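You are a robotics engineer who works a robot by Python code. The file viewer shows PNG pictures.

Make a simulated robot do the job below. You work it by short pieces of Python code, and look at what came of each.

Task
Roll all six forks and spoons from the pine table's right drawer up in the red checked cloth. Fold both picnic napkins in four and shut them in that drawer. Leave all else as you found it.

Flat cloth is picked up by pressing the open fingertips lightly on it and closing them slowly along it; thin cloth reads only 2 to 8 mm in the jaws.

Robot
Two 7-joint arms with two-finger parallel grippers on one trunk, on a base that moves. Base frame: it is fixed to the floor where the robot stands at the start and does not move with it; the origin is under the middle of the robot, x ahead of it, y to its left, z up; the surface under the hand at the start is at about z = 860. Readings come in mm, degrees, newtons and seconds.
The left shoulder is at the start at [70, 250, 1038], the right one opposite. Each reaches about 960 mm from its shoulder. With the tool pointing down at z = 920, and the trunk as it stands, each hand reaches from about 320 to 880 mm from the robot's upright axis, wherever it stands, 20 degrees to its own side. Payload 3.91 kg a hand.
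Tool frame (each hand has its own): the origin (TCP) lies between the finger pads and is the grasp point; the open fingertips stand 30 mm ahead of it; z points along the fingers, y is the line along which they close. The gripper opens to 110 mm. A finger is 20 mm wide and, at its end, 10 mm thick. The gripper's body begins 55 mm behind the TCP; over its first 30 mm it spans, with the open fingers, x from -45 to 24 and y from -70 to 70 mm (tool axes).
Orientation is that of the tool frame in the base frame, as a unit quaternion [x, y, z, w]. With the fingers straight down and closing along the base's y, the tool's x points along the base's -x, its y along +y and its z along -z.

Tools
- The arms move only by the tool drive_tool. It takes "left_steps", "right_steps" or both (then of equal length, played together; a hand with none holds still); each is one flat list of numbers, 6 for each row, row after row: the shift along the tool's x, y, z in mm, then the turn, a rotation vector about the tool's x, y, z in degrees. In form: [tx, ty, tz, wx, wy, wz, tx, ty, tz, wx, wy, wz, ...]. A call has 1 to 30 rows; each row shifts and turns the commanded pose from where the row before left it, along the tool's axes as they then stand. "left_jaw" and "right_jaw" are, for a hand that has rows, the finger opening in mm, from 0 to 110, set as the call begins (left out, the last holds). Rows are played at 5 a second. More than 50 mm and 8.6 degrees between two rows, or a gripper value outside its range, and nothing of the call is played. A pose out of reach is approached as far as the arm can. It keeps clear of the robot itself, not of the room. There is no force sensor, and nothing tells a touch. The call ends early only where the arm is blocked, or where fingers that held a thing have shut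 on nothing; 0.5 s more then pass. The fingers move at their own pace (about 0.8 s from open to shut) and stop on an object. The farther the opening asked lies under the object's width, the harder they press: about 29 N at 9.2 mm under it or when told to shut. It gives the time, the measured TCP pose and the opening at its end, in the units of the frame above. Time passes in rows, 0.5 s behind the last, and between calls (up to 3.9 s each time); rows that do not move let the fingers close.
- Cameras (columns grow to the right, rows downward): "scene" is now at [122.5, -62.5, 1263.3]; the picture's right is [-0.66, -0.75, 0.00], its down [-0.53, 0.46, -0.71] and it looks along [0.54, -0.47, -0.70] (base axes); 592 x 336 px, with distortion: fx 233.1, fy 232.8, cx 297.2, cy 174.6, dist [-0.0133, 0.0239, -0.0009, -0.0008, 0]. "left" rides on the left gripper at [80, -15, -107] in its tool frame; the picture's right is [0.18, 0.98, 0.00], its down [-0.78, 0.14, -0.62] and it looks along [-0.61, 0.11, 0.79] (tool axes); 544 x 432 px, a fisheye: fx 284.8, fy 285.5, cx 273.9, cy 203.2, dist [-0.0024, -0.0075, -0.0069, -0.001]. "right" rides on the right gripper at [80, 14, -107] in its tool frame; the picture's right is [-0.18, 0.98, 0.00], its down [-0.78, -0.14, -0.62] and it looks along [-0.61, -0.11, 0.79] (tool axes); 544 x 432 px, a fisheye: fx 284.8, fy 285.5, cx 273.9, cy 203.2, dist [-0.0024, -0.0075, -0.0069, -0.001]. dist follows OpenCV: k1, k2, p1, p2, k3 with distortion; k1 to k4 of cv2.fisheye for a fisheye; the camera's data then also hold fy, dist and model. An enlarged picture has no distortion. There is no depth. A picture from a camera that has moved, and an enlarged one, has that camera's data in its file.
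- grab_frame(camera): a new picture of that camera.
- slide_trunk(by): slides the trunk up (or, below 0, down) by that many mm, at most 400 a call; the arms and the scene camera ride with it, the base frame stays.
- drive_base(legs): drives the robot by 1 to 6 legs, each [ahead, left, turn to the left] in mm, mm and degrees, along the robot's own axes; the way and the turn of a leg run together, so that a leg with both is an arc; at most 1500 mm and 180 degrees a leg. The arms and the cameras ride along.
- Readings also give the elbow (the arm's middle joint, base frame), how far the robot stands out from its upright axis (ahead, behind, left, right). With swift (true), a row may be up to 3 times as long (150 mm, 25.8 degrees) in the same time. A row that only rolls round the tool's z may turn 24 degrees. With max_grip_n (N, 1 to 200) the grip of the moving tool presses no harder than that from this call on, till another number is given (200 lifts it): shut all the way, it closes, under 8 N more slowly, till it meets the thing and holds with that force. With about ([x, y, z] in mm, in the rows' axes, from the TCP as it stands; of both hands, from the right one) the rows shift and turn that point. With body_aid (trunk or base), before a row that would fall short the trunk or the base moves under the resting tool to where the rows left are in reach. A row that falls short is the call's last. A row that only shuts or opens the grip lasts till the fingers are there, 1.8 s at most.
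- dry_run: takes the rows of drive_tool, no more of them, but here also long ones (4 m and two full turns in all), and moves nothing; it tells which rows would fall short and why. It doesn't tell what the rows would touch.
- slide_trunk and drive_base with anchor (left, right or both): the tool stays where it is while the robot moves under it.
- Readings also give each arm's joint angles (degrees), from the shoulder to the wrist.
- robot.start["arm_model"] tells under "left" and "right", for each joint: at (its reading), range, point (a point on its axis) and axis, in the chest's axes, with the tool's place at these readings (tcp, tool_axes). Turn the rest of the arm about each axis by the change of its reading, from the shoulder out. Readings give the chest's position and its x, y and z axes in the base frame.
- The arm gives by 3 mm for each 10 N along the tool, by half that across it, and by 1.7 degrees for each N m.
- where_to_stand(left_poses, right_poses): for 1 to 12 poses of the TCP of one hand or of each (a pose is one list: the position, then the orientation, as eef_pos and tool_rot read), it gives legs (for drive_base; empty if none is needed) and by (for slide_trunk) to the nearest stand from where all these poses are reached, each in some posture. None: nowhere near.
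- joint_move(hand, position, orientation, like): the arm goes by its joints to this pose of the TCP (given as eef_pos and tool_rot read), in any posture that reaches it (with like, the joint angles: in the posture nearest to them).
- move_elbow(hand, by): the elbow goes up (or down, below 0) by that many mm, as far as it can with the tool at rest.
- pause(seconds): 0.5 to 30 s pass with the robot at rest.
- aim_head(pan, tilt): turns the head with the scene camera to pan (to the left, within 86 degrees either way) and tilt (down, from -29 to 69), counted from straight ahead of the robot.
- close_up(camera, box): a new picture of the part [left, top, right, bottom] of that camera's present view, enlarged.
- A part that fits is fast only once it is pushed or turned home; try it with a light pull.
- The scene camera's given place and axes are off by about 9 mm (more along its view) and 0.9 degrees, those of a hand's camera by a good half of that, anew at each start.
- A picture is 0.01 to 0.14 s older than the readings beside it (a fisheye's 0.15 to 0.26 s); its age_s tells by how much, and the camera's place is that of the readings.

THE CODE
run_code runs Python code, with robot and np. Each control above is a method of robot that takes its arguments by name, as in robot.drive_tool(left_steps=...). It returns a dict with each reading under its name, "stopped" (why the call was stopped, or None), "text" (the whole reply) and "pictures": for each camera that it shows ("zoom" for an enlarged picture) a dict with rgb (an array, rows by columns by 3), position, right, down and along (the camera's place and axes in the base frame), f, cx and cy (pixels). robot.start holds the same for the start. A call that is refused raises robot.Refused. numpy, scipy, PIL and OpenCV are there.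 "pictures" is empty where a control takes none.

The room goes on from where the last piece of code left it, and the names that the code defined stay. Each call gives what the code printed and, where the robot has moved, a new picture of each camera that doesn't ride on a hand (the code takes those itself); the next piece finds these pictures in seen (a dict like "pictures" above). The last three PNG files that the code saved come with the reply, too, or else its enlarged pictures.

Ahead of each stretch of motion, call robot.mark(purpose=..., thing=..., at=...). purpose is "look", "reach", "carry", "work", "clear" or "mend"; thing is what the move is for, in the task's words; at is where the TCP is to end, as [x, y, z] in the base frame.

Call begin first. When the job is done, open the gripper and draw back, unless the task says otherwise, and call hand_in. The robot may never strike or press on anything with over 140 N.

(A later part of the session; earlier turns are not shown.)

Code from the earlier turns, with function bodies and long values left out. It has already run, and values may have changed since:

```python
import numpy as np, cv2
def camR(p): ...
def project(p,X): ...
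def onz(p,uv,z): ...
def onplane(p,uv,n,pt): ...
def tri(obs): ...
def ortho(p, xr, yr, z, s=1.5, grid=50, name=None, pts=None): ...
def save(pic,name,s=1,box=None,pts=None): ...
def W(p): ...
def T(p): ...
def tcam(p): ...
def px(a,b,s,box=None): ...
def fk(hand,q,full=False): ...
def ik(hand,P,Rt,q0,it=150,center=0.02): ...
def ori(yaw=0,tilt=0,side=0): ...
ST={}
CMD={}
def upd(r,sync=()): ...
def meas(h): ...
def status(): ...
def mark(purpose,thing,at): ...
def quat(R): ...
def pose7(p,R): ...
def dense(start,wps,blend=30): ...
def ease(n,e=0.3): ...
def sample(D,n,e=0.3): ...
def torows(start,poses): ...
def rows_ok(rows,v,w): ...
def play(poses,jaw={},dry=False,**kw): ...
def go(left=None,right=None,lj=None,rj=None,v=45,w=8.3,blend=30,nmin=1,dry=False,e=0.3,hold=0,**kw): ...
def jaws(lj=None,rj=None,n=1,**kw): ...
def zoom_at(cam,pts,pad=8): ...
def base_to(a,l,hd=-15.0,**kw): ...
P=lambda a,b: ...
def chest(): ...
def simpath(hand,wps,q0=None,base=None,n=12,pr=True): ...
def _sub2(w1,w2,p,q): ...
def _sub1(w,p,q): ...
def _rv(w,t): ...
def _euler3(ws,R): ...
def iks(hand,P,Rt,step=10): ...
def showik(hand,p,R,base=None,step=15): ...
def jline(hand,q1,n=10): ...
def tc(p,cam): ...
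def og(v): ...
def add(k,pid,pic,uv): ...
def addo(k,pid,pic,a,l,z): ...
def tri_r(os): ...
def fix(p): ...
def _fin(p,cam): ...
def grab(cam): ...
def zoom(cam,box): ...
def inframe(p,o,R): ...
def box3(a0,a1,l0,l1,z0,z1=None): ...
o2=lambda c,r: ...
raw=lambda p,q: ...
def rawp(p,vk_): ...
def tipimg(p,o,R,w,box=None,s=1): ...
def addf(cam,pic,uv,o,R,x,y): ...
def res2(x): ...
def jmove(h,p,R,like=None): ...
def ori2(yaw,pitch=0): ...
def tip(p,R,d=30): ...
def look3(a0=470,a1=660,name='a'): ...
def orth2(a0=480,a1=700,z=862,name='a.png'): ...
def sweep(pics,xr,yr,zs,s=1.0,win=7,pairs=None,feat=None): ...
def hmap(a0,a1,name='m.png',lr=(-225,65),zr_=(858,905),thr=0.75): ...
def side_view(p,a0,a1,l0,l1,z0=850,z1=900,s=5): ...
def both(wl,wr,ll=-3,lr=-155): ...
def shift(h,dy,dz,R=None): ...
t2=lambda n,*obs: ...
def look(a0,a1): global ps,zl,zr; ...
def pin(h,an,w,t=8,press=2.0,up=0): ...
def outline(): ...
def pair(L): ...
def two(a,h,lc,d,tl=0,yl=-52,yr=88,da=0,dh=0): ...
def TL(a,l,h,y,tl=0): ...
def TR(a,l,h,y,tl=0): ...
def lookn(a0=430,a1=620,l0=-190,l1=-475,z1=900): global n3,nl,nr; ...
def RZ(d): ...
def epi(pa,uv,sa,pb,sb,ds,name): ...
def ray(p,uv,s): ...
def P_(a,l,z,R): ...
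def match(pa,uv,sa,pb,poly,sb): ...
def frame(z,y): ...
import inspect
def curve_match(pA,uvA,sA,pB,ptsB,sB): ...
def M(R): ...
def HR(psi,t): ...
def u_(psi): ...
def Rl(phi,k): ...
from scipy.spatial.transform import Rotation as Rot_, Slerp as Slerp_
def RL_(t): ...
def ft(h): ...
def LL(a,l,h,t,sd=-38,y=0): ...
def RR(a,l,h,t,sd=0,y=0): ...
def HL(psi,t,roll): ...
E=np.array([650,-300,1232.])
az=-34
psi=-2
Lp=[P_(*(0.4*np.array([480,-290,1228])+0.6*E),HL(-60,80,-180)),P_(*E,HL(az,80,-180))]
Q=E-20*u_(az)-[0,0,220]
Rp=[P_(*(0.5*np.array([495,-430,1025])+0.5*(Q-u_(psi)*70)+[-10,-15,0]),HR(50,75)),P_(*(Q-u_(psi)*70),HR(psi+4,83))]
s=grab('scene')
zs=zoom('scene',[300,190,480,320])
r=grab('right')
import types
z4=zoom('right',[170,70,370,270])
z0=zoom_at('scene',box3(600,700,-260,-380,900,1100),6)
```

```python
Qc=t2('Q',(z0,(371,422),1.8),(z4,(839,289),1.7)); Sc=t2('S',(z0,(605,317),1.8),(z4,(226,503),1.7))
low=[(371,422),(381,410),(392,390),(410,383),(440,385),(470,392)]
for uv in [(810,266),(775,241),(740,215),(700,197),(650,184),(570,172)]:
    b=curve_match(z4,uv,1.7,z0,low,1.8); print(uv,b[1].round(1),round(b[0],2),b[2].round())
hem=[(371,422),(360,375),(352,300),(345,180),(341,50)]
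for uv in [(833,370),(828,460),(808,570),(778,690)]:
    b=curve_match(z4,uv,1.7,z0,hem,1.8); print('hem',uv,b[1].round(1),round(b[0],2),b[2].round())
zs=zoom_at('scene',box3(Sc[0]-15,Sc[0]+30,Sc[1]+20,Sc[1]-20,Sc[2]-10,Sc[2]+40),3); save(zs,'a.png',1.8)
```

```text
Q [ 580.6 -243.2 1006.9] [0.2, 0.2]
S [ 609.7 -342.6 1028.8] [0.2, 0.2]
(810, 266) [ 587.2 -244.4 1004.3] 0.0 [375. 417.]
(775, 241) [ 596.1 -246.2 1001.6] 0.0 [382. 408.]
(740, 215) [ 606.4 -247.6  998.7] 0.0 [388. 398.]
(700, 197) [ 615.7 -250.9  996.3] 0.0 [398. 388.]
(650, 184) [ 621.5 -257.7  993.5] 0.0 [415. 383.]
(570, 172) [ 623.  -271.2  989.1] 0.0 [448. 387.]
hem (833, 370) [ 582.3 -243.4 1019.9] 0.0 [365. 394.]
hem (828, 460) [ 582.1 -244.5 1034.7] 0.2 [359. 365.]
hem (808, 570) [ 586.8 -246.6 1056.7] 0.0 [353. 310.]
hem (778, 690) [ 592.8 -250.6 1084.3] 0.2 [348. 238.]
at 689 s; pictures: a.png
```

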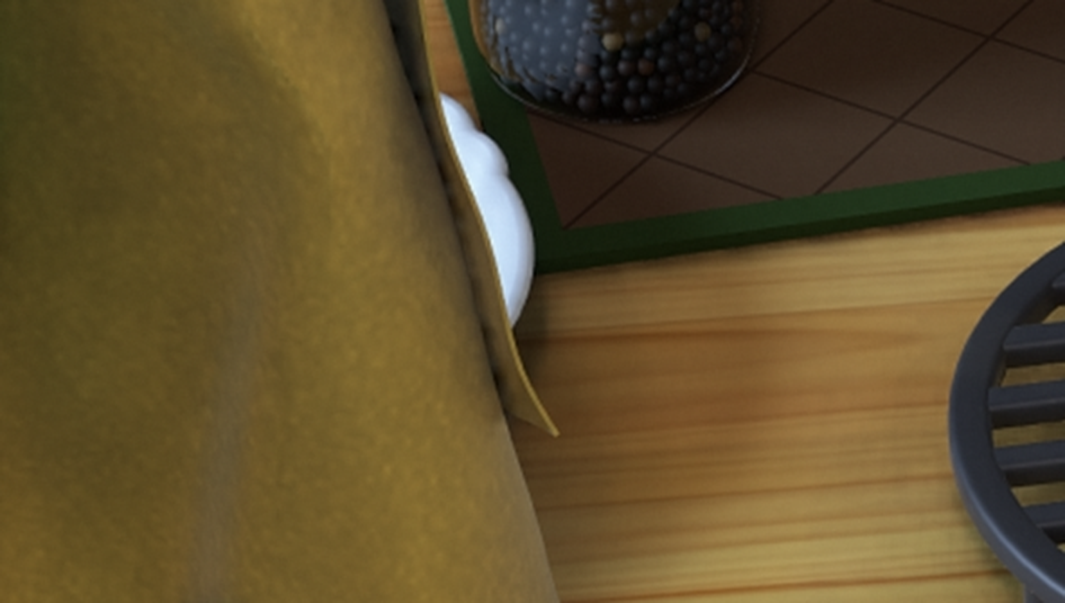

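```python
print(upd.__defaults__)
z_before=meas('left')[0][2]
mark('mend','arms (raise the elbows clear of the drawer)',meas('right')[0]+[0,0,140])
upd(robot.slide_trunk(by=140),sync=('left','right'))
status()
dz=meas('left')[0][2]-z_before; print(dz)
Qn=Qc+[0,0,dz]
Rg=HR(10,84); n_=np.array([-np.sin(np.radians(10)),np.cos(np.radians(10)),0])
Qg=Qn-n_*3+[0,0,12]
go(right=[P_(*(Qg-Rg[:,2]*32),Rg),P_(*(Qg+Rg[:,2]*22),Rg)],dry=True,blend=5)
```

```text
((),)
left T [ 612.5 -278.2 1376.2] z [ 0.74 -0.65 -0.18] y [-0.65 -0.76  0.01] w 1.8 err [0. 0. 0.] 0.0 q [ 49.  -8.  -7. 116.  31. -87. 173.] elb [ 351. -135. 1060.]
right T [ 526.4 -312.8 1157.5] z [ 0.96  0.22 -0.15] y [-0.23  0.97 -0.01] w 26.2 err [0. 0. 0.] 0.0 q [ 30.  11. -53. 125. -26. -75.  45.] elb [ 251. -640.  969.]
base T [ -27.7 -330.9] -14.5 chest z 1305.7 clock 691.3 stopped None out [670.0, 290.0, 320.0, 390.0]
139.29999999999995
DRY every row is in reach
at 692 s; pictures: scene
```

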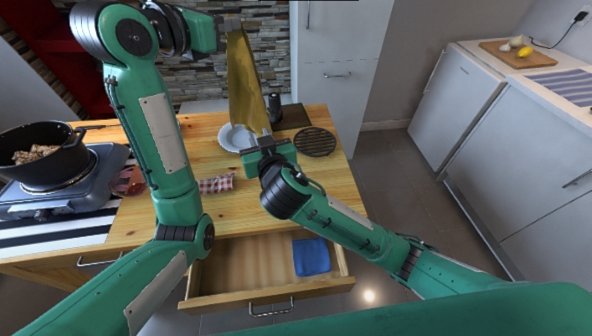

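```python
mark('mend','yellow napkin (second corner)',P_(*(Qg+Rg[:,2]*22),Rg)[0])
go(right=[P_(*(Qg-Rg[:,2]*30),Rg)],v=16,hold=2)
status()
z5=zoom('right',[200,70,370,240]); save(z5,'b.png',1.7)
z0=zoom_at('scene',box3(550,640,-220,-290,1120,1200),6); save(z0,'a.png',1.8)
```

```text
left T [ 611.7 -278.5 1376.8] z [ 0.74 -0.64 -0.17] y [-0.65 -0.76  0.01] w 1.8 err [-0.7 -0.3  0.6] 0.2 q [ 49.  -8.  -7. 116.  30. -87. 173.] elb [ 352. -136. 1060.]
right T [ 522.1 -257.  1165.7] z [ 0.98  0.17 -0.1 ] y [-0.17  0.98  0.  ] w 26.2 err [-0.3 -0.5  1.2] 0.2 q [ 31.   2. -58. 119. -36. -77.  48.] elb [ 256. -578.  967.]
base T [ -27.7 -330.9] -14.5 chest z 1305.4 clock 693.1 stopped None out [670.0, 290.0, 320.0, 330.0]
at 693 s; pictures: scene, b.png, a.png
```

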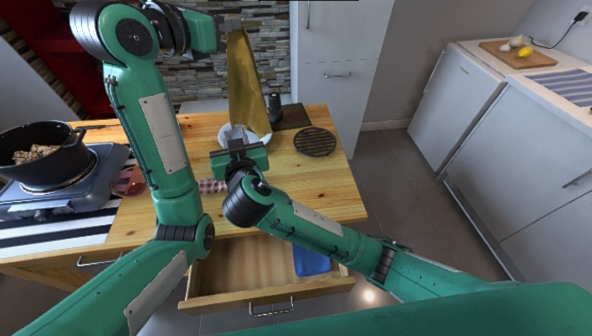

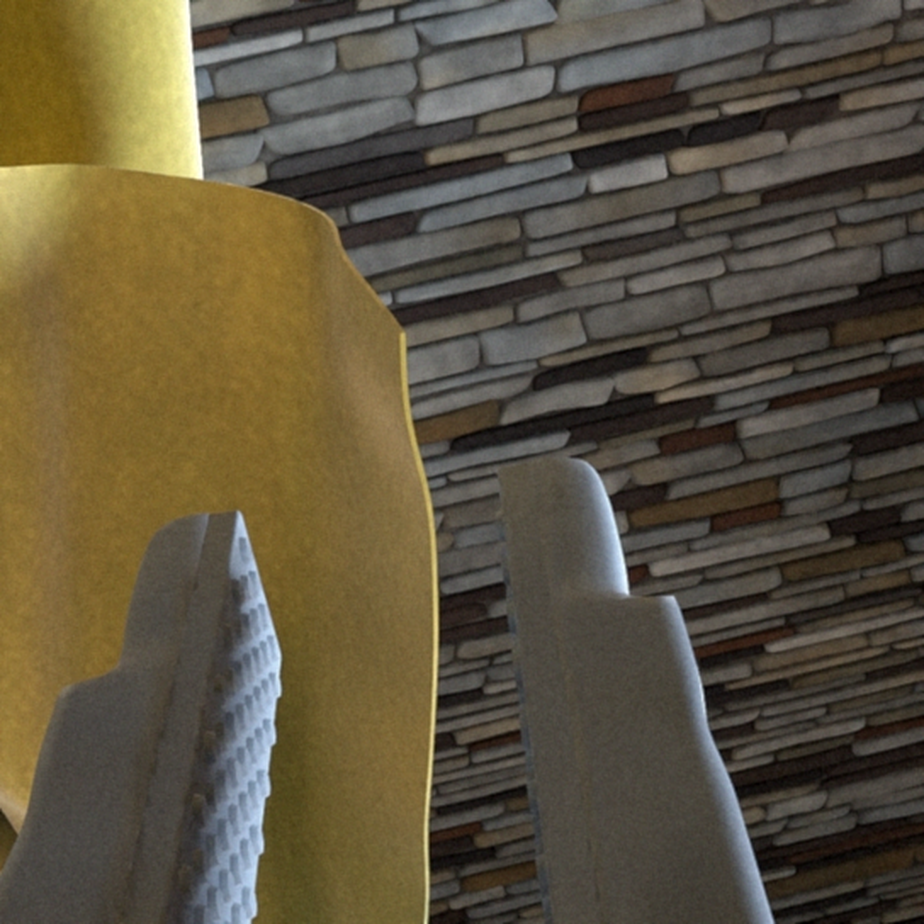

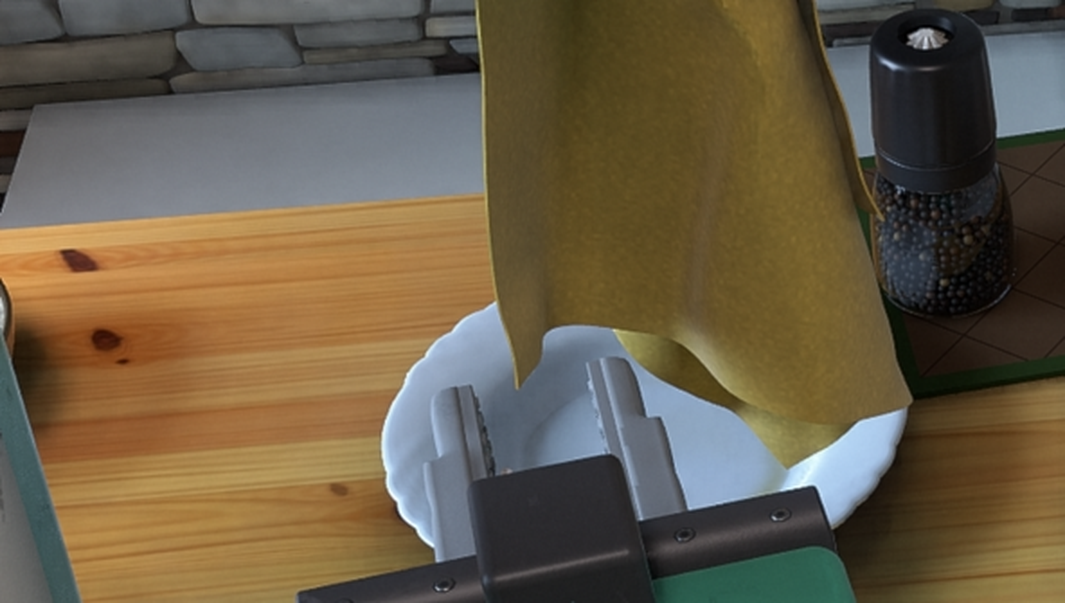

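```python
p,Rm=meas('right')[:2]
Qm=t2('Q',(z0,(518,389),1.8),(z5,(402,333),1.7)); q=Rm.T@(Qm-p); print(q.round(1))
q2=t2('Qb',(z0,(543,345),1.8),(z5,(342,248),1.7)); print((Rm.T@(q2-p)).round(1))
pc=CMD['right'][0].copy(); Rc=CMD['right'][1]
off=np.array([q[0]-12.5,q[1]-4,q[2]-9]); print(off)
if abs(off[1])<8 and 40<off[2]<62:
    go(right=[(pc+Rc@(off*[1,1,0.45]),Rc),(pc+Rc@off,Rc)],v=12,hold=1,blend=8)
    status()
    z5=zoom('right',[200,90,370,260]); save(z5,'b.png',1.5)
    p,Rm=meas('right')[:2]; print((Rm.T@(Qm-p)).round(1))
```

```text
Q [ 580.  -242.7 1146.6] [0.2, 0.2]
[12.9  4.  61.1]
Qb [ 604.9 -246.4 1140.8] [0.7, 0.7]
[16.2 -4.  85.5]
[3.70208001e-01 4.70333897e-03 5.21433190e+01]
left T [ 611.6 -278.3 1377. ] z [ 0.74 -0.64 -0.17] y [-0.65 -0.76  0.01] w 1.8 err [-0.9 -0.1  0.8] 0.2 q [ 49.  -8.  -7. 116.  30. -87. 173.] elb [ 351. -136. 1060.]
right T [ 573.2 -247.8 1159.9] z [ 0.98  0.17 -0.1 ] y [-0.17  0.98  0.  ] w 26.2 err [-0.2 -0.3  1.2] 0.2 q [ 34.   2. -55. 111. -33. -71.  50.] elb [ 277. -574.  981.]
base T [ -27.7 -330.9] -14.5 chest z 1305.9 clock 694.8 stopped None out [670.0, 290.0, 320.0, 330.0]
[12.5  3.8  8.9]
at 695 s; pictures: scene, b.png
```

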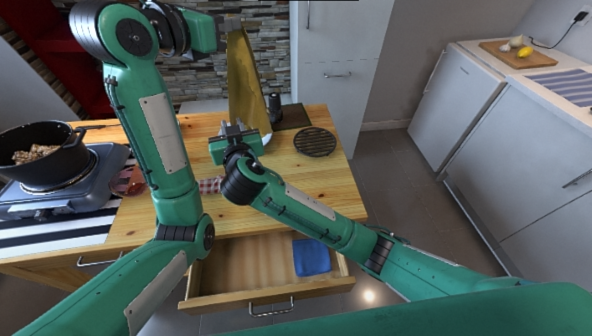

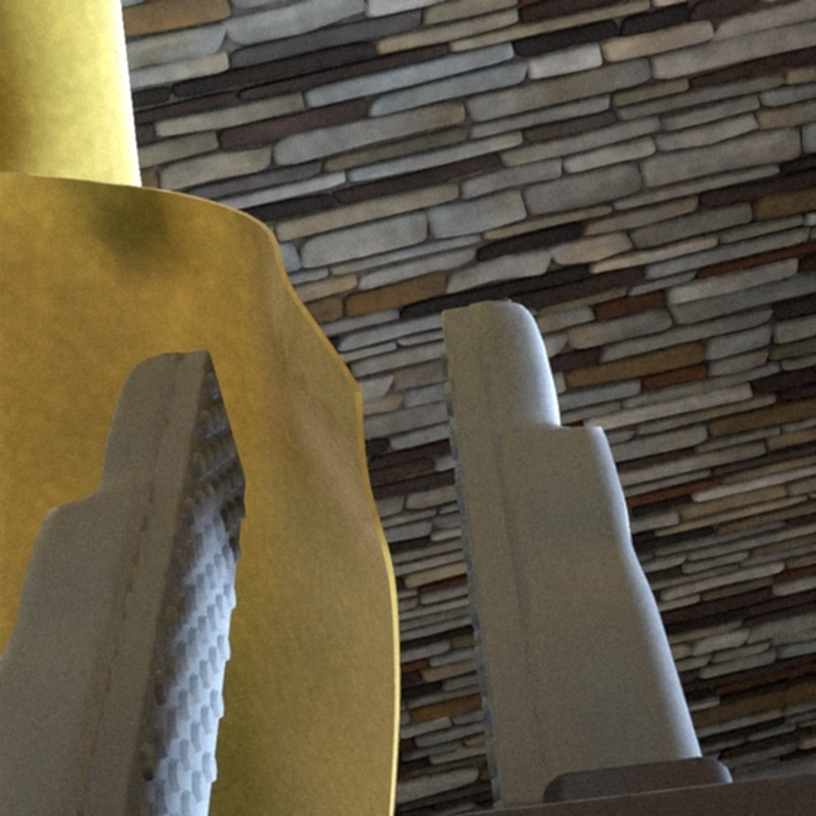

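```python
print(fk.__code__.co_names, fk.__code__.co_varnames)
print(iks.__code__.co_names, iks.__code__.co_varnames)
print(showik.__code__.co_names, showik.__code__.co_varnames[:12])
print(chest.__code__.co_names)
qL=np.array(ST['left_joint angles']); print(qL)
o=fk('left',qL); print(o)
def rel(qa,qb):
    Ra=fk('left',np.array(qa,float))[1]; Rb=fk('left',np.array(qb,float))[1]
    return np.degrees(Rot_.from_matrix(Ra.T@Rb).as_rotvec()).round(1)
print('q5+10',rel([80,50,-70,110,0,0,0],[80,50,-70,110,10,0,0]),'q7+10',rel([80,50,-70,110,0,0,0],[80,50,-70,110,0,0,10]))
showik('left',*P_(398,-215,1190,ori(-90)))
```

```text
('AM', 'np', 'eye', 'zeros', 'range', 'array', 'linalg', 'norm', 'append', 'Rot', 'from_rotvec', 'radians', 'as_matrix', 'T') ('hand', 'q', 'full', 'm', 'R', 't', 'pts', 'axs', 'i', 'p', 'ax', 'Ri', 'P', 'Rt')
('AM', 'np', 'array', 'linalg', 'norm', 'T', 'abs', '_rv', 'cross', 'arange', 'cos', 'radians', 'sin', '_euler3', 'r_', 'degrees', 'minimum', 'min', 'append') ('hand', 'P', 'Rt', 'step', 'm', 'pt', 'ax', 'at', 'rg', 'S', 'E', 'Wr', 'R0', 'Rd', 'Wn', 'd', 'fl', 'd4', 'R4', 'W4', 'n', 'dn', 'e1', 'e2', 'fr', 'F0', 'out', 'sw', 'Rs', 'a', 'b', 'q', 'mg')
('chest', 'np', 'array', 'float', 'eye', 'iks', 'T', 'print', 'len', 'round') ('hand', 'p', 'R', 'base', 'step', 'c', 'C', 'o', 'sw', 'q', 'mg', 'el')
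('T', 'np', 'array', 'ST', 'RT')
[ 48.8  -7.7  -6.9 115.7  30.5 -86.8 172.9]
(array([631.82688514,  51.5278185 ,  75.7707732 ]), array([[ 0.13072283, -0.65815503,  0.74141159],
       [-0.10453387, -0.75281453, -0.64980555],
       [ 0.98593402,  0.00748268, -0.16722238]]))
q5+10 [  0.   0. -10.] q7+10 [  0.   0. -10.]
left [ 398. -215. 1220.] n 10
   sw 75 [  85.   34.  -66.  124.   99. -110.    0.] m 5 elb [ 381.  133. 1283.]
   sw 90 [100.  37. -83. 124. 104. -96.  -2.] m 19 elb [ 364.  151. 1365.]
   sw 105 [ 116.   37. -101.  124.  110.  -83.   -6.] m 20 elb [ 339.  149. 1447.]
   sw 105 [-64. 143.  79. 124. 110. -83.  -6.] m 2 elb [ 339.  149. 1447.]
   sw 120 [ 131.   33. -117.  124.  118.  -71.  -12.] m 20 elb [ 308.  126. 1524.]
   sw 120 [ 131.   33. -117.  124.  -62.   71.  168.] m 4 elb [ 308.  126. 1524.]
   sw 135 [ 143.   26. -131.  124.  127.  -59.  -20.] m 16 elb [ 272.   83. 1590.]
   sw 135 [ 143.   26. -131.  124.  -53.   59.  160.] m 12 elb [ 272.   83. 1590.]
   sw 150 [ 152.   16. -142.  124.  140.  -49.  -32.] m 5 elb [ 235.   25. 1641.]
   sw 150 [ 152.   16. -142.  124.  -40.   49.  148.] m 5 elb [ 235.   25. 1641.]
at 695 s; pictures: none, as the robot has not moved
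```

```python
b=curve_match(z4,(247,418),1.7,zs,[(557,435),(508,415),(440,388)],1.8); print(b)
b=curve_match(z4,(237,460),1.7,zs,[(557,435),(508,415),(440,388)],1.8); print(b)
Sn=Sc+[0,0,dz]; print(Sn)
Rg=HR(55,84)
pc=CMD['right'][0].copy(); Rc=CMD['right'][1]
Rp=[(pc-Rc[:,2]*50,Rc),P_(545,-320,1172,HR(28,84)),P_(*(Sn+[0,0,13]-Rg[:,2]*58),Rg)]
print(Rp[-1][0])
go(right=Rp+[P_(*(Sn+[0,0,13]+Rg[:,2]*22),Rg)],dry=True)
for nme,(p_,R_) in dict(hang=P_(398,-215,1050,RL_(0)@ori(90,0,-68)),iron=P_(640,-222,935,RL_(-12)@ori(90,0,-66)),lay=P_(460,-240,881,RL_(50)@ori(90,0,-58))).items():
    print(nme); showik('left',p_+[0,0,140],R_)
```

```text
(np.float64(0.2), array([ 627.41265802, -336.08128493, 1020.21328615]), array([508., 415.]))
(np.float64(0.0), array([ 618.63256309, -339.1530625 , 1024.6835894 ]), array([528.27586207, 423.27586207]))
[ 609.70298683 -342.58674068 1168.10295464]
[ 559.50476626 -414.27722932 1190.30145941]
DRY every row is in reach
hang
left [ 398.         -187.18448436 1201.2381978 ] n 21
   sw 0 [  24.    4.    9.  130.   89. -114.  152.] m 1 elb [221. -45. 949.]
   sw 0 [ 24.   4.   9. 130. -91. 114. -28.] m 1 elb [221. -45. 949.]
   sw 15 [  22.   17.    2.  130.   95. -100.  151.] m 14 elb [205.  42. 960.]
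   sw 15 [ 22.  17.   2. 130. -85. 100. -29.] m 14 elb [205.  42. 960.]
   sw 30 [ 23.  30.  -5. 130. 100. -86. 149.] m 14 elb [193. 123. 994.]
   sw 30 [ 23.  30.  -5. 130. -80.  86. -31.] m 14 elb [193. 123. 994.]
   sw 45 [ 26.  43. -14. 130. 106. -73. 146.] m 14 elb [ 185.  192. 1048.]
   sw 45 [ 26.  43. -14. 130. -74.  73. -34.] m 14 elb [ 185.  192. 1048.]
   sw 60 [ 33.  56. -27. 130. 113. -60. 141.] m 14 elb [ 181.  246. 1118.]
   sw 60 [ 33.  56. -27. 130. -67.  60. -39.] m 14 elb [ 181.  246. 1118.]
   sw 75 [ 49.  66. -49. 130. 124. -47. 133.] m 14 elb [ 182.  281. 1199.]
   sw 75 [ 49.  66. -49. 130. -56.  47. -47.] m 14 elb [ 182.  281. 1199.]
   sw 90 [ 83.  71. -88. 130. 139. -37. 119.] m 14 elb [ 188.  294. 1286.]
   sw 90 [ 83.  71. -88. 130. -41.  37. -61.] m 14 elb [ 188.  294. 1286.]
   sw 105 [ 118.   67. -128.  130.  164.  -30.   96.] m 0 elb [ 198.  284. 1374.]
   sw 105 [ 118.   67. -128.  130.  -16.   30.  -84.] m 14 elb [ 198.  284. 1374.]
   sw 105 [-62. 113.  52. 130. 164. -30.  96.] m 0 elb [ 198.  284. 1374.]
   sw 105 [-62. 113.  52. 130. -16.  30. -84.] m 4 elb [ 198.  284. 1374.]
   sw 120 [ -44.  123.   29.  130.   14.   30. -112.] m 14 elb [ 211.  252. 1455.]
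   sw 135 [ -37.  135.   15.  130. -141.  -36.   45.] m 12 elb [ 228.  200. 1525.]
   sw 135 [ -37.  135.   15.  130.   39.   36. -135.] m 12 elb [ 228.  200. 1525.]
iron
left [ 642.5369591  -194.59363627 1086.93545415] n 18
   sw 0 [  41.    3.    4.   75.   73. -109.  124.] m 6 elb [ 319.  -53. 1018.]
   sw 0 [  41.    3.    4.   75. -107.  109.  -56.] m 6 elb [ 319.  -53. 1018.]
   sw 15 [  42.   12.   -9.   75.   85. -100.  126.] m 15 elb [ 315.    4. 1025.]
   sw 15 [ 42.  12.  -9.  75. -95. 100. -54.] m 15 elb [ 315.    4. 1025.]
   sw 30 [ 44.  21. -21.  75.  96. -90. 126.] m 25 elb [ 315.   56. 1046.]
   sw 30 [ 44.  21. -21.  75. -84.  90. -54.] m 25 elb [ 315.   56. 1046.]
   sw 45 [ 48.  28. -36.  75. 108. -81. 124.] m 34 elb [ 319.  102. 1080.]
   sw 45 [ 48.  28. -36.  75. -72.  81. -56.] m 34 elb [ 319.  102. 1080.]
   sw 60 [ 56.  35. -51.  75. 121. -73. 120.] m 42 elb [ 326.  137. 1124.]
   sw 60 [ 56.  35. -51.  75. -59.  73. -60.] m 42 elb [ 326.  137. 1124.]
   sw 75 [ 65.  39. -69.  75. 135. -65. 114.] m 29 elb [ 336.  160. 1175.]
   sw 75 [ 65.  39. -69.  75. -45.  65. -66.] m 50 elb [ 336.  160. 1175.]
   sw 90 [ 76.  41. -89.  75. 150. -59. 105.] m 14 elb [ 348.  169. 1230.]
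   sw 90 [ 76.  41. -89.  75. -30.  59. -75.] m 56 elb [ 348.  169. 1230.]
   sw 105 [  88.   39. -108.   75.  -12.   56.  -85.] m 39 elb [ 361.  162. 1285.]
   sw 120 [  97.   35. -126.   75.    6.   55.  -97.] m 21 elb [ 375.  142. 1336.]
   sw 135 [ 105.   29. -143.   75. -157.  -58.   72.] m 4 elb [ 388.  108. 1380.]
   sw 135 [ 105.   29. -143.   75.   23.   58. -108.] m 4 elb [ 388.  108. 1380.]
lay
left [ 447.82174877 -214.55855712 1031.21876612] n 20
   sw -15 [  1. -13.  12. 125.  56. -97.  67.] m 10 elb [  67. -163.  915.]
   sw -15 [   1.  -13.   12.  125. -124.   97. -113.] m 10 elb [  67. -163.  915.]
   sw 0 [ -1.   0.   4. 125.  62. -85.  75.] m 19 elb [ 54. -78. 905.]
   sw 0 [  -1.    0.    4.  125. -118.   85. -105.] m 19 elb [ 54. -78. 905.]
   sw 15 [ -1.  13.  -4. 125.  66. -72.  81.] m 19 elb [ 53.   8. 915.]
   sw 15 [  -1.   13.   -4.  125. -114.   72.  -99.] m 19 elb [ 53.   8. 915.]
   sw 30 [  1.  26. -12. 125.  70. -60.  86.] m 19 elb [ 65.  89. 943.]
   sw 30 [   1.   26.  -12.  125. -110.   60.  -94.] m 19 elb [ 65.  89. 943.]
   sw 45 [  5.  38. -22. 125.  73. -47.  92.] m 19 elb [ 88. 160. 987.]
   sw 45 [   5.   38.  -22.  125. -107.   47.  -88.] m 19 elb [ 88. 160. 987.]
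   sw 60 [ 14.  49. -36. 125.  74. -33.  98.] m 19 elb [ 121.  215. 1045.]
   sw 60 [  14.   49.  -36.  125. -106.   33.  -82.] m 19 elb [ 121.  215. 1045.]
   sw 75 [ 29.  58. -57. 125.  73. -20. 106.] m 19 elb [ 161.  251. 1113.]
   sw 75 [  29.   58.  -57.  125. -107.   20.  -74.] m 19 elb [ 161.  251. 1113.]
   sw 90 [ 54.  62. -86. 125.  52.  -8. 133.] m 19 elb [ 206.  266. 1185.]
   sw 90 [  54.   62.  -86.  125. -128.    8.  -47.] m 19 elb [ 206.  266. 1185.]
   sw 105 [  80.   60. -116.  125.  -57.   -9. -111.] m 19 elb [ 252.  258. 1257.]
   sw 105 [  80.   60. -116.  125.  123.    9.   69.] m 19 elb [ 252.  258. 1257.]
   sw 120 [  98.   52. -139.  125.  -73.  -21.  -88.] m 8 elb [ 298.  229. 1325.]
   sw 120 [  98.   52. -139.  125.  107.   21.   92.] m 8 elb [ 298.  229. 1325.]
at 695 s; pictures: scene
```

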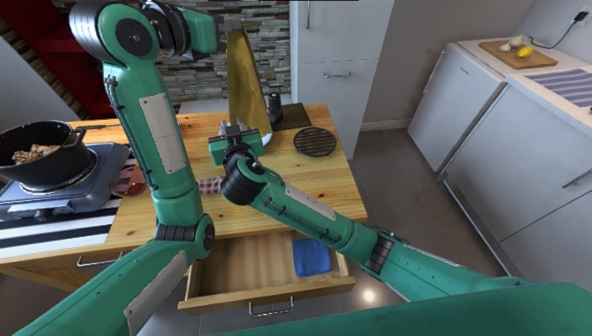

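```python
Rg=HR(45,72)
up_=-Rg[:,0]
Rp=[(pc-Rc[:,2]*48,Rc),P_(548,-320,1180,HR(26,79)),P_(*(Sn+up_*12.5-Rg[:,2]*48),Rg)]
mark('mend','yellow napkin (second corner)',P_(*(Sn+up_*12.5+Rg[:,2]*21),Rg)[0])
go(right=Rp,v=28,w=7,blend=20,hold=2)
status()
z5=zoom('right',[200,70,370,240]); save(z5,'b.png',1.7)
z0=zoom_at('scene',box3(580,650,-310,-380,1140,1220),6); save(z0,'a.png',1.8)
```

```text
left T [ 611.6 -279.6 1376.8] z [ 0.74 -0.65 -0.18] y [-0.65 -0.76  0.01] w 1.8 err [-0.8 -1.5  0.6] 0.1 q [ 49.  -8.  -7. 116.  30. -87. 173.] elb [ 352. -136. 1060.]
right T [ 559.3 -392.4 1204.8] z [ 0.67  0.67 -0.3 ] y [-0.71  0.71  0.  ] w 26.2 err [-0.7 -0.1  0.7] 0.4 q [ 45.  37. -43. 125.  40. -53.  25.] elb [ 286. -811. 1084.]
base T [ -27.7 -330.9] -14.5 chest z 1305.4 clock 698.3 stopped None out [670.0, 290.0, 320.0, 570.0]
at 698 s; pictures: scene, b.png, a.png
```

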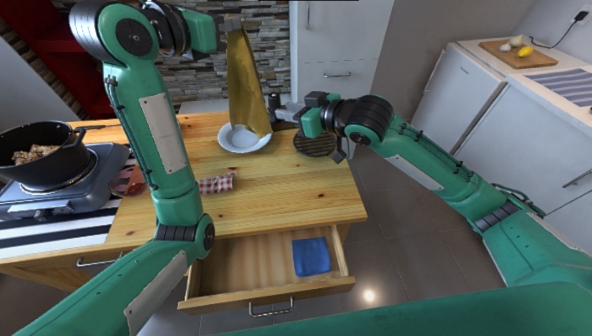

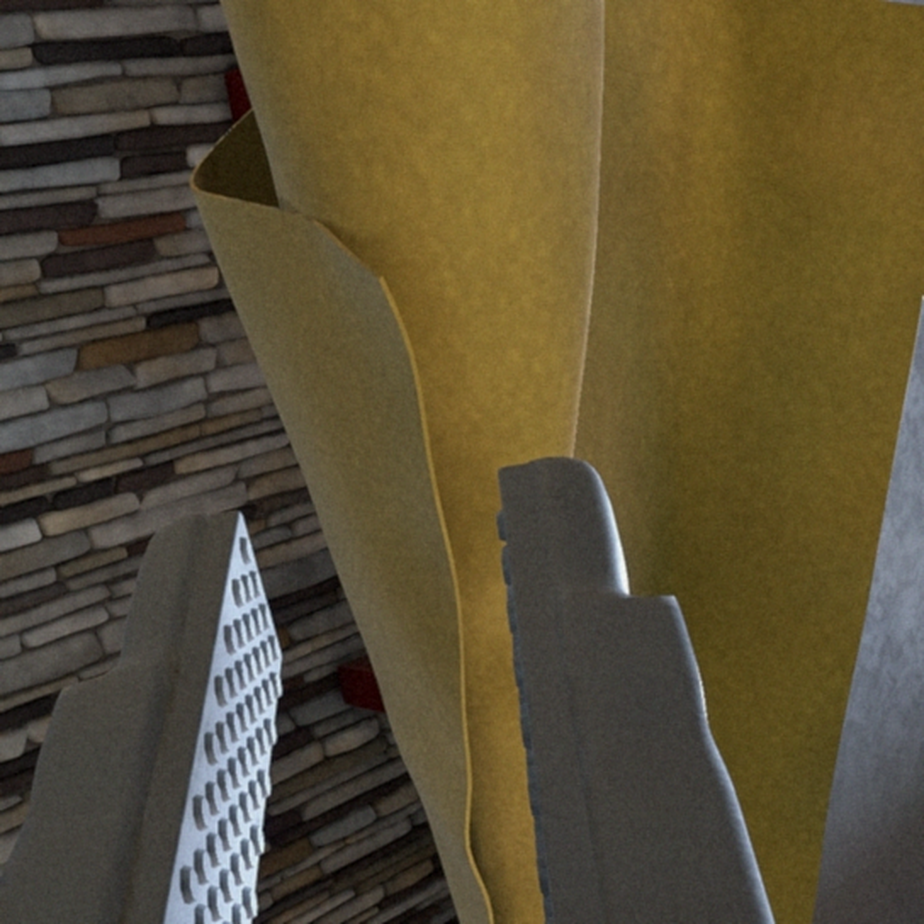

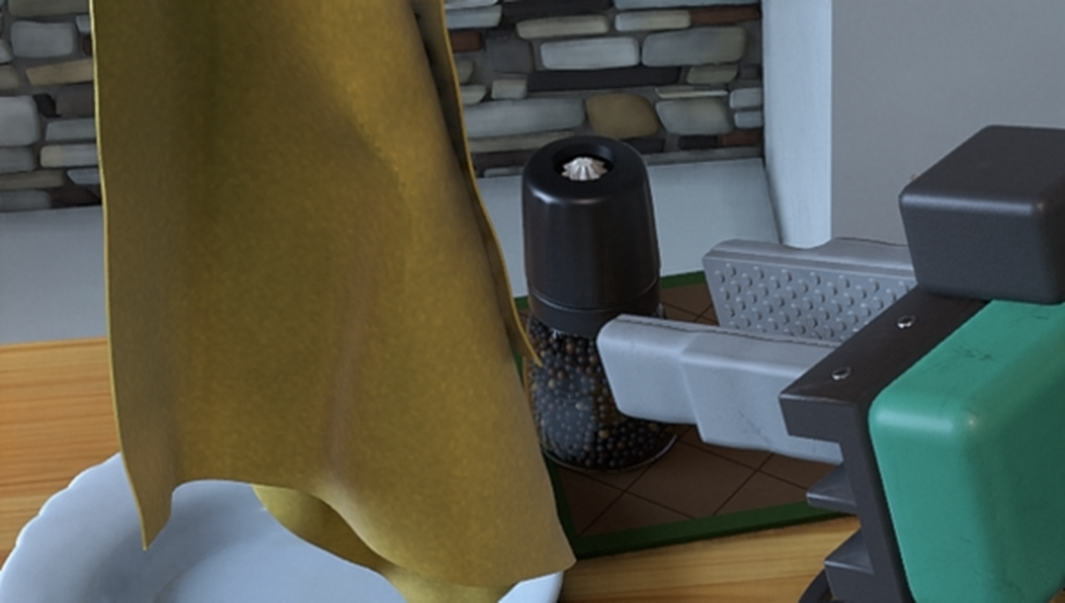

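```python
fl=ft('left'); print(fl)
Lp=[P_(622,-285,1372,HL(-54,66,-180)),P_(612,-280,1378,HL(-68,35,-180))]
go(left=Lp,dry=True)
mark('mend','yellow napkin (open the corner flap)',Lp[-1][0])
go(left=Lp,v=25,w=5,hold=4)
status()
z5=zoom('right',[170,30,400,260]); save(z5,'b.png',1.7)
z0=zoom_at('scene',box3(560,660,-230,-380,1050,1370),6); save(z0,'a.png',1.8)
```

```text
[ 634.74245711 -297.54872913 1370.93433217]
DRY every row is in reach
left T [ 604.6 -263.3 1403. ] z [ 0.22 -0.53 -0.82] y [-0.93 -0.38 -0.  ] w 1.8 err [-0.9  0.8  0.4] 0.4 q [  79.   10.  -25.   88.   71. -116.  172.] elb [ 431.  -16. 1245.]
right T [ 559.6 -392.  1204.8] z [ 0.68  0.67 -0.3 ] y [-0.71  0.71  0.  ] w 26.2 err [-0.3  0.3  0.7] 0.3 q [ 45.  37. -43. 125.  40. -53.  25.] elb [ 286. -811. 1084.]
base T [ -27.7 -330.9] -14.5 chest z 1305.0 clock 702.7 stopped None out [680.0, 290.0, 380.0, 570.0]
at 704 s; pictures: scene, b.png, a.png
```

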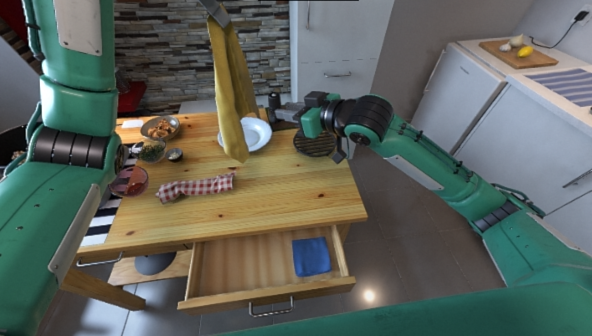

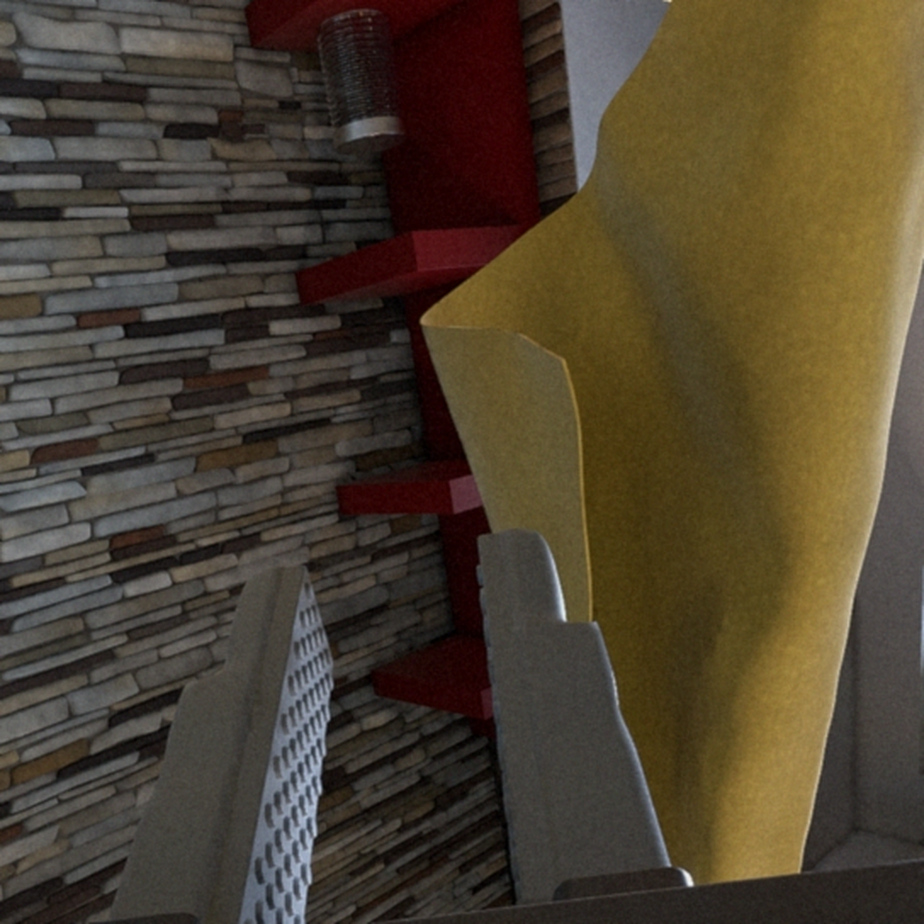

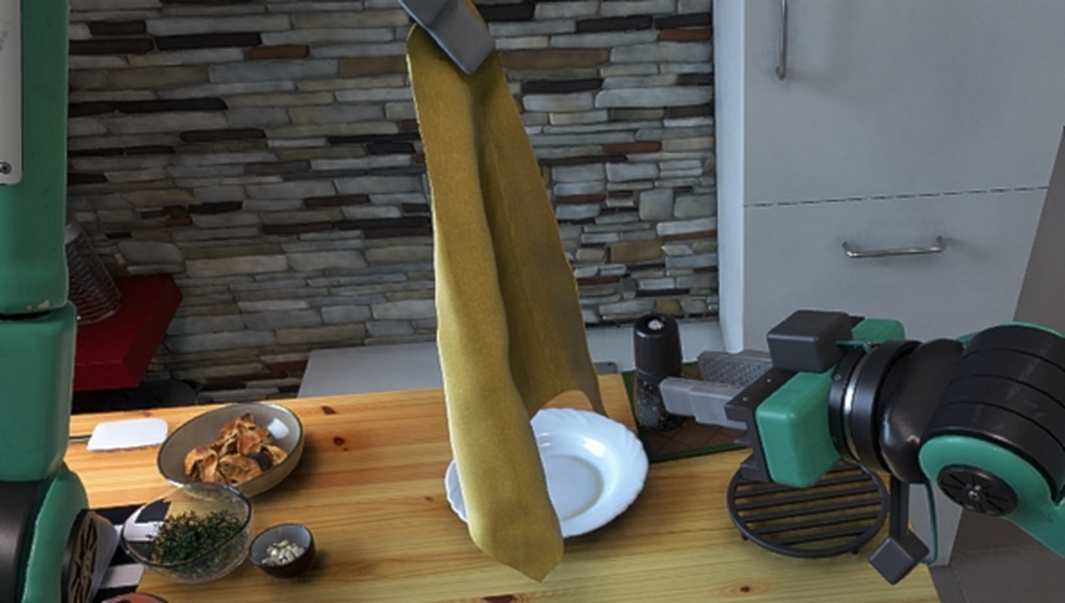

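```python
z1=zoom_at('scene',box3(600,660,-285,-345,1130,1200),3); save(z1,'a.png',1.8)
print(t2('S',(z0,(606,417),1.8),(z5,(567,362),1.7)))
```

```text
S [ 587.9 -316.9 1166.3] [2.2, 2.2]
[ 587.92282084 -316.91762791 1166.25973651]
at 704 s; pictures: a.png
```

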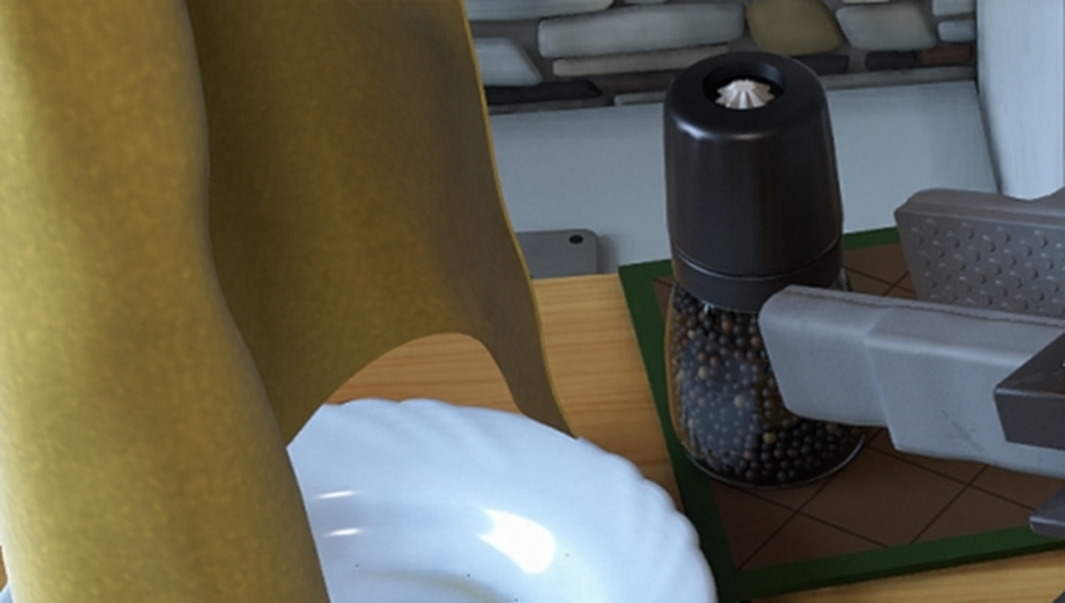

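```python
Sn=t2('S',(z1,(577,440),1.8),(z5,(567,362),1.7))
low=[(577,440),(520,411),(505,378),(487,345),(460,333),(420,337),(370,365)]
for uv in [(545,348),(520,335),(480,329),(440,326),(422,321)]:
    b=curve_match(z5,uv,1.7,z1,low,1.8); print(uv,b[1].round(1),round(b[0],2),b[2].round())
hem=[(577,440),(555,400),(535,300),(502,200),(485,100),(465,0)]
for uv in [(578,410),(583,480),(590,600)]:
    b=curve_match(z5,uv,1.7,z1,hem,1.8); print('hem',uv,b[1].round(1),round(b[0],2),b[2].round())
```

```text
S [ 585.5 -319.8 1166.2] [2.1, 2.1]
(545, 348) [ 621.1 -282.  1162. ] 1.2 [370. 365.]
(520, 335) [ 628.3 -281.5 1157.6] 0.0 [370. 365.]
(480, 329) [ 614.8 -309.1 1155.4] 0.0 [518. 406.]
(440, 326) [ 630.2 -305.8 1152.9] 0.0 [501. 370.]
(422, 321) [ 637.6 -304.2 1150.8] 0.0 [493. 356.]
hem (578, 410) [ 581.6 -320.4 1173.3] 0.0 [572. 432.]
hem (583, 480) [ 584.3 -317.7 1186.7] 0.2 [547. 362.]
hem (590, 600) [ 588.3 -314.5 1212.3] 0.2 [510. 224.]
at 704 s; pictures: none, as the robot has not moved
```

```python
z1=zoom_at('scene',box3(580,650,-285,-345,1130,1200),3); save(z1,'a.png',1.8)
z5=zoom('right',[250,80,350,180]); save(z5,'b.png',1.7)
```

```text
at 704 s; pictures: a.png, b.png
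```

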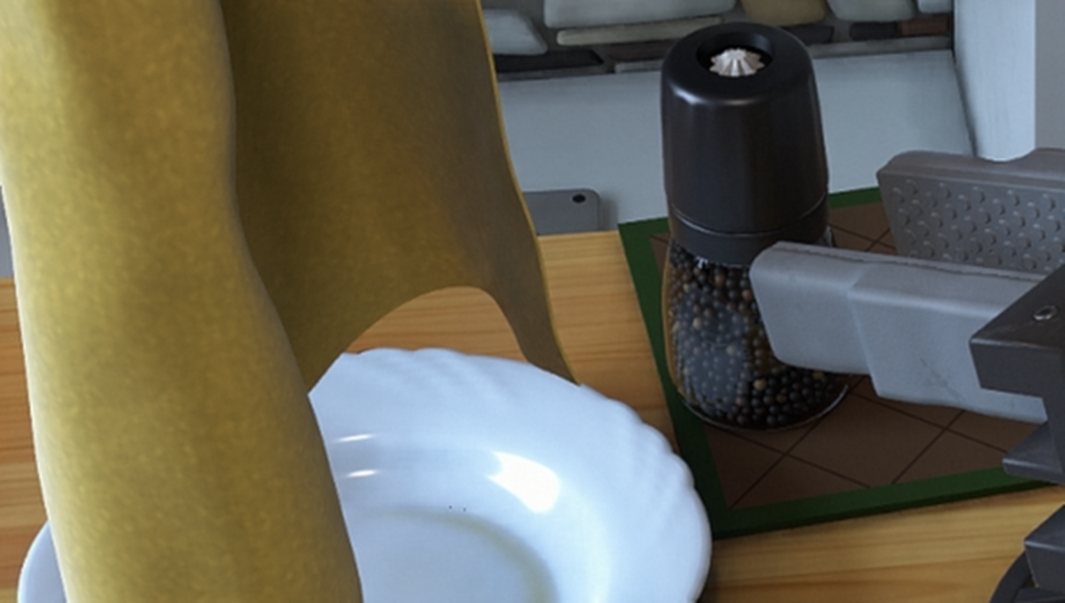

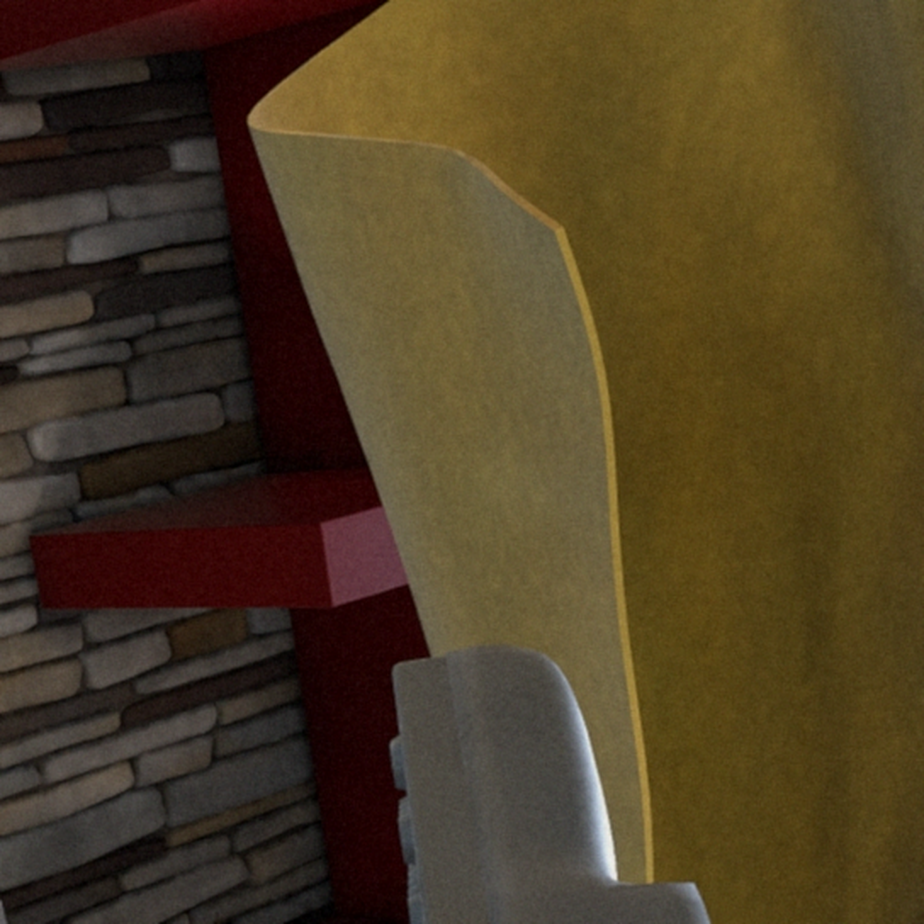

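```python
Sn=t2('S',(z1,(580,386),1.8),(z5,(562,231),1.7)); Sb=t2('Sb',(z1,(528,361),1.8),(z5,(458,150),1.7))
print(np.degrees(np.arctan2(*(Sb-Sn)[[1,0]])),np.degrees(np.arcsin((Sb-Sn)[2]/np.linalg.norm(Sb-Sn))))
Rg=HR(42,76); up_=-Rg[:,0]
Sg=Sn+up_*12.5-Rg[:,1]*2
mark('mend','yellow napkin (second corner)',P_(*(Sg+Rg[:,2]*21),Rg)[0])
go(right=[P_(*(Sg-Rg[:,2]*30),Rg)],v=16,w=5,hold=2)
status()
z6=zoom('right',[200,70,370,240]); save(z6,'b.png',1.7)
z0=zoom_at('scene',box3(560,640,-285,-355,1140,1200),3); save(z0,'a.png',1.8)
```

```text
S [ 589.2 -320.2 1165.2] [0.6, 0.6]
Sb [ 608.3 -309.6 1157.9] [0.6, 0.6]
29.05492326612037 -18.39805391302874
left T [ 604.3 -263.4 1403.1] z [ 0.22 -0.53 -0.82] y [-0.93 -0.38 -0.  ] w 1.8 err [-1.3  0.7  0.5] 0.4 q [  79.   10.  -25.   88.   71. -116.  173.] elb [ 431.  -16. 1245.]
right T [ 548.7 -359.1 1192.9] z [ 0.72  0.65 -0.24] y [-0.67  0.75  0.01] w 26.2 err [-0.7 -0.5  1.1] 0.4 q [ 40.  31. -44. 127.  26. -54.  29.] elb [ 283. -772. 1047.]
base T [ -27.7 -330.9] -14.5 chest z 1305.0 clock 705.1 stopped None out [680.0, 290.0, 380.0, 530.0]
at 705 s; pictures: scene, b.png, a.png
```

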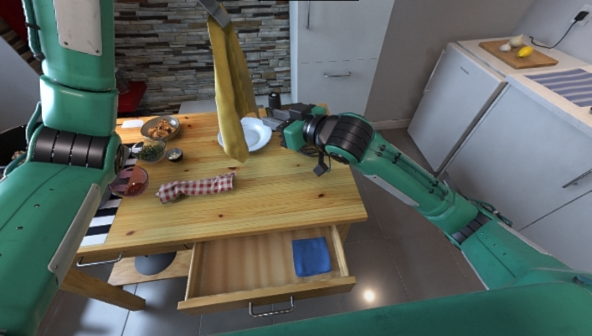

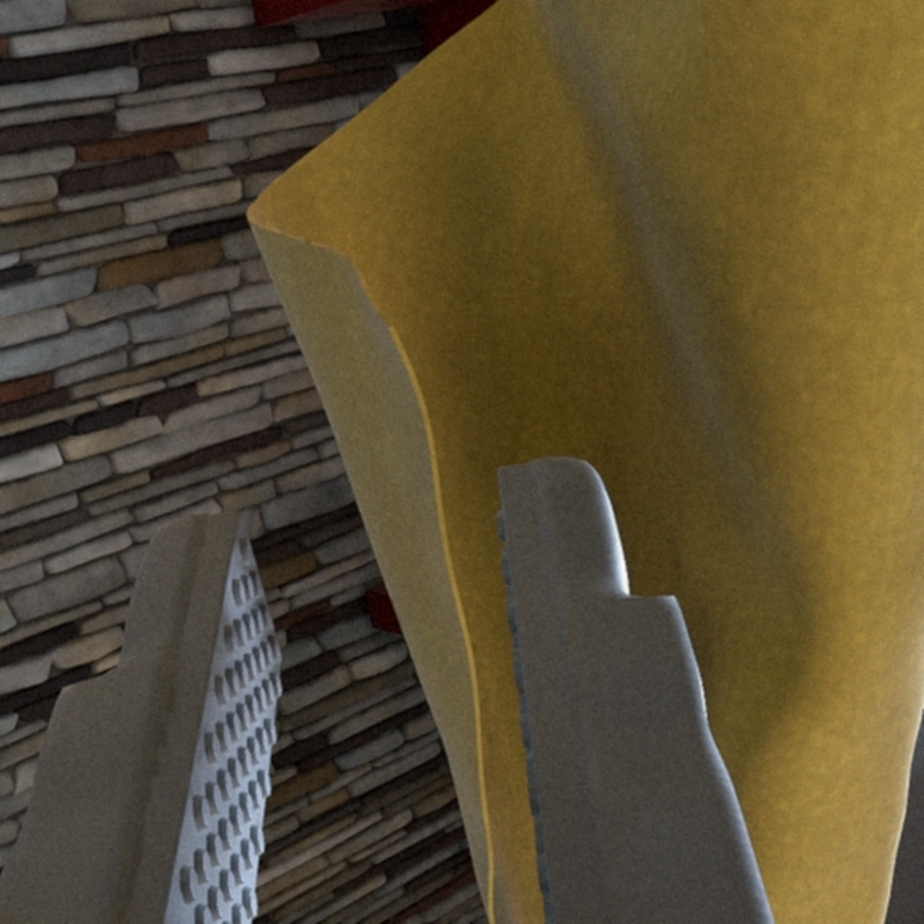

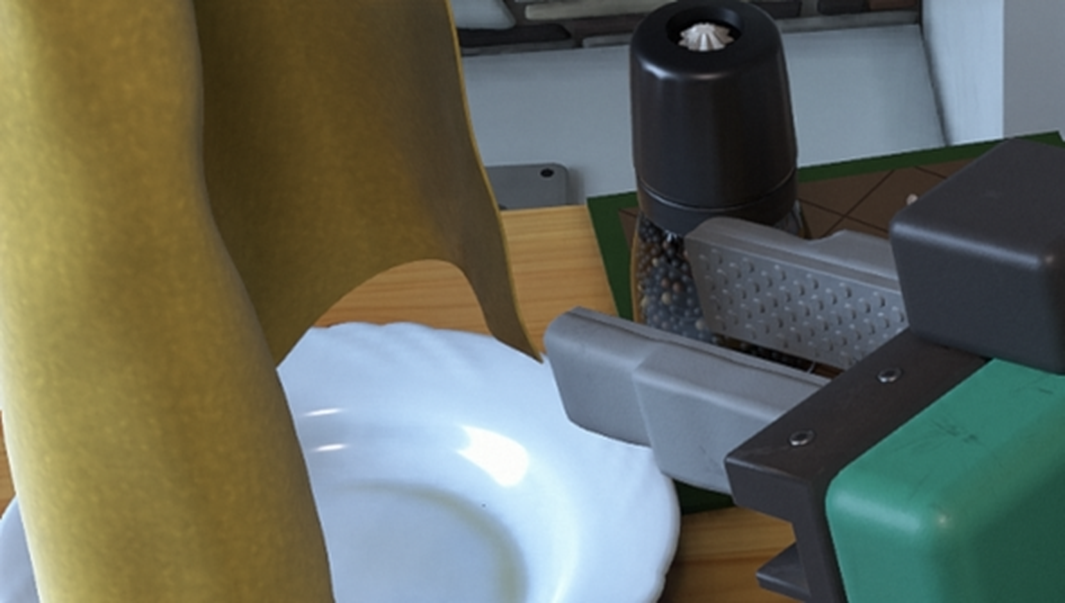

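```python
p,Rm=meas('right')[:2]
Sm=t2('S',(z0,(543,362),1.8),(z6,(392,329),1.7)); q=Rm.T@(Sm-p); print(q.round(1))
pc=CMD['right'][0].copy(); Rc=CMD['right'][1]
off=np.array([q[0]-12.5,q[1]-2.5,q[2]-9]); print(off)
if abs(off[1])<8 and 40<off[2]<62:
    go(right=[(pc+Rc@(off*[1,1,0.45]),Rc),(pc+Rc@off,Rc)],v=12,hold=1,blend=8)
    status()
    z6=zoom('right',[200,90,370,260]); save(z6,'b.png',1.5)
```

```text
S [ 588.8 -319.  1165.3] [0.5, 0.5]
[13.2  3.  61.6]
[ 0.71206435  0.54449373 52.5705439 ]
left T [ 604.2 -263.2 1403. ] z [ 0.22 -0.53 -0.82] y [-0.93 -0.38 -0.  ] w 1.8 err [-1.3  0.9  0.4] 0.4 q [  79.   10.  -25.   88.   71. -116.  173.] elb [ 431.  -16. 1245.]
right T [ 586.9 -324.6 1179.4] z [ 0.72  0.65 -0.24] y [-0.67  0.74  0.  ] w 26.2 err [ 0.  -0.3  1. ] 0.3 q [ 42.  25. -46. 118.  24. -51.  27.] elb [ 303. -736. 1043.]
base T [ -27.7 -330.9] -14.5 chest z 1305.0 clock 707.4 stopped None out [680.0, 290.0, 380.0, 490.0]
at 707 s; pictures: scene, b.png
```

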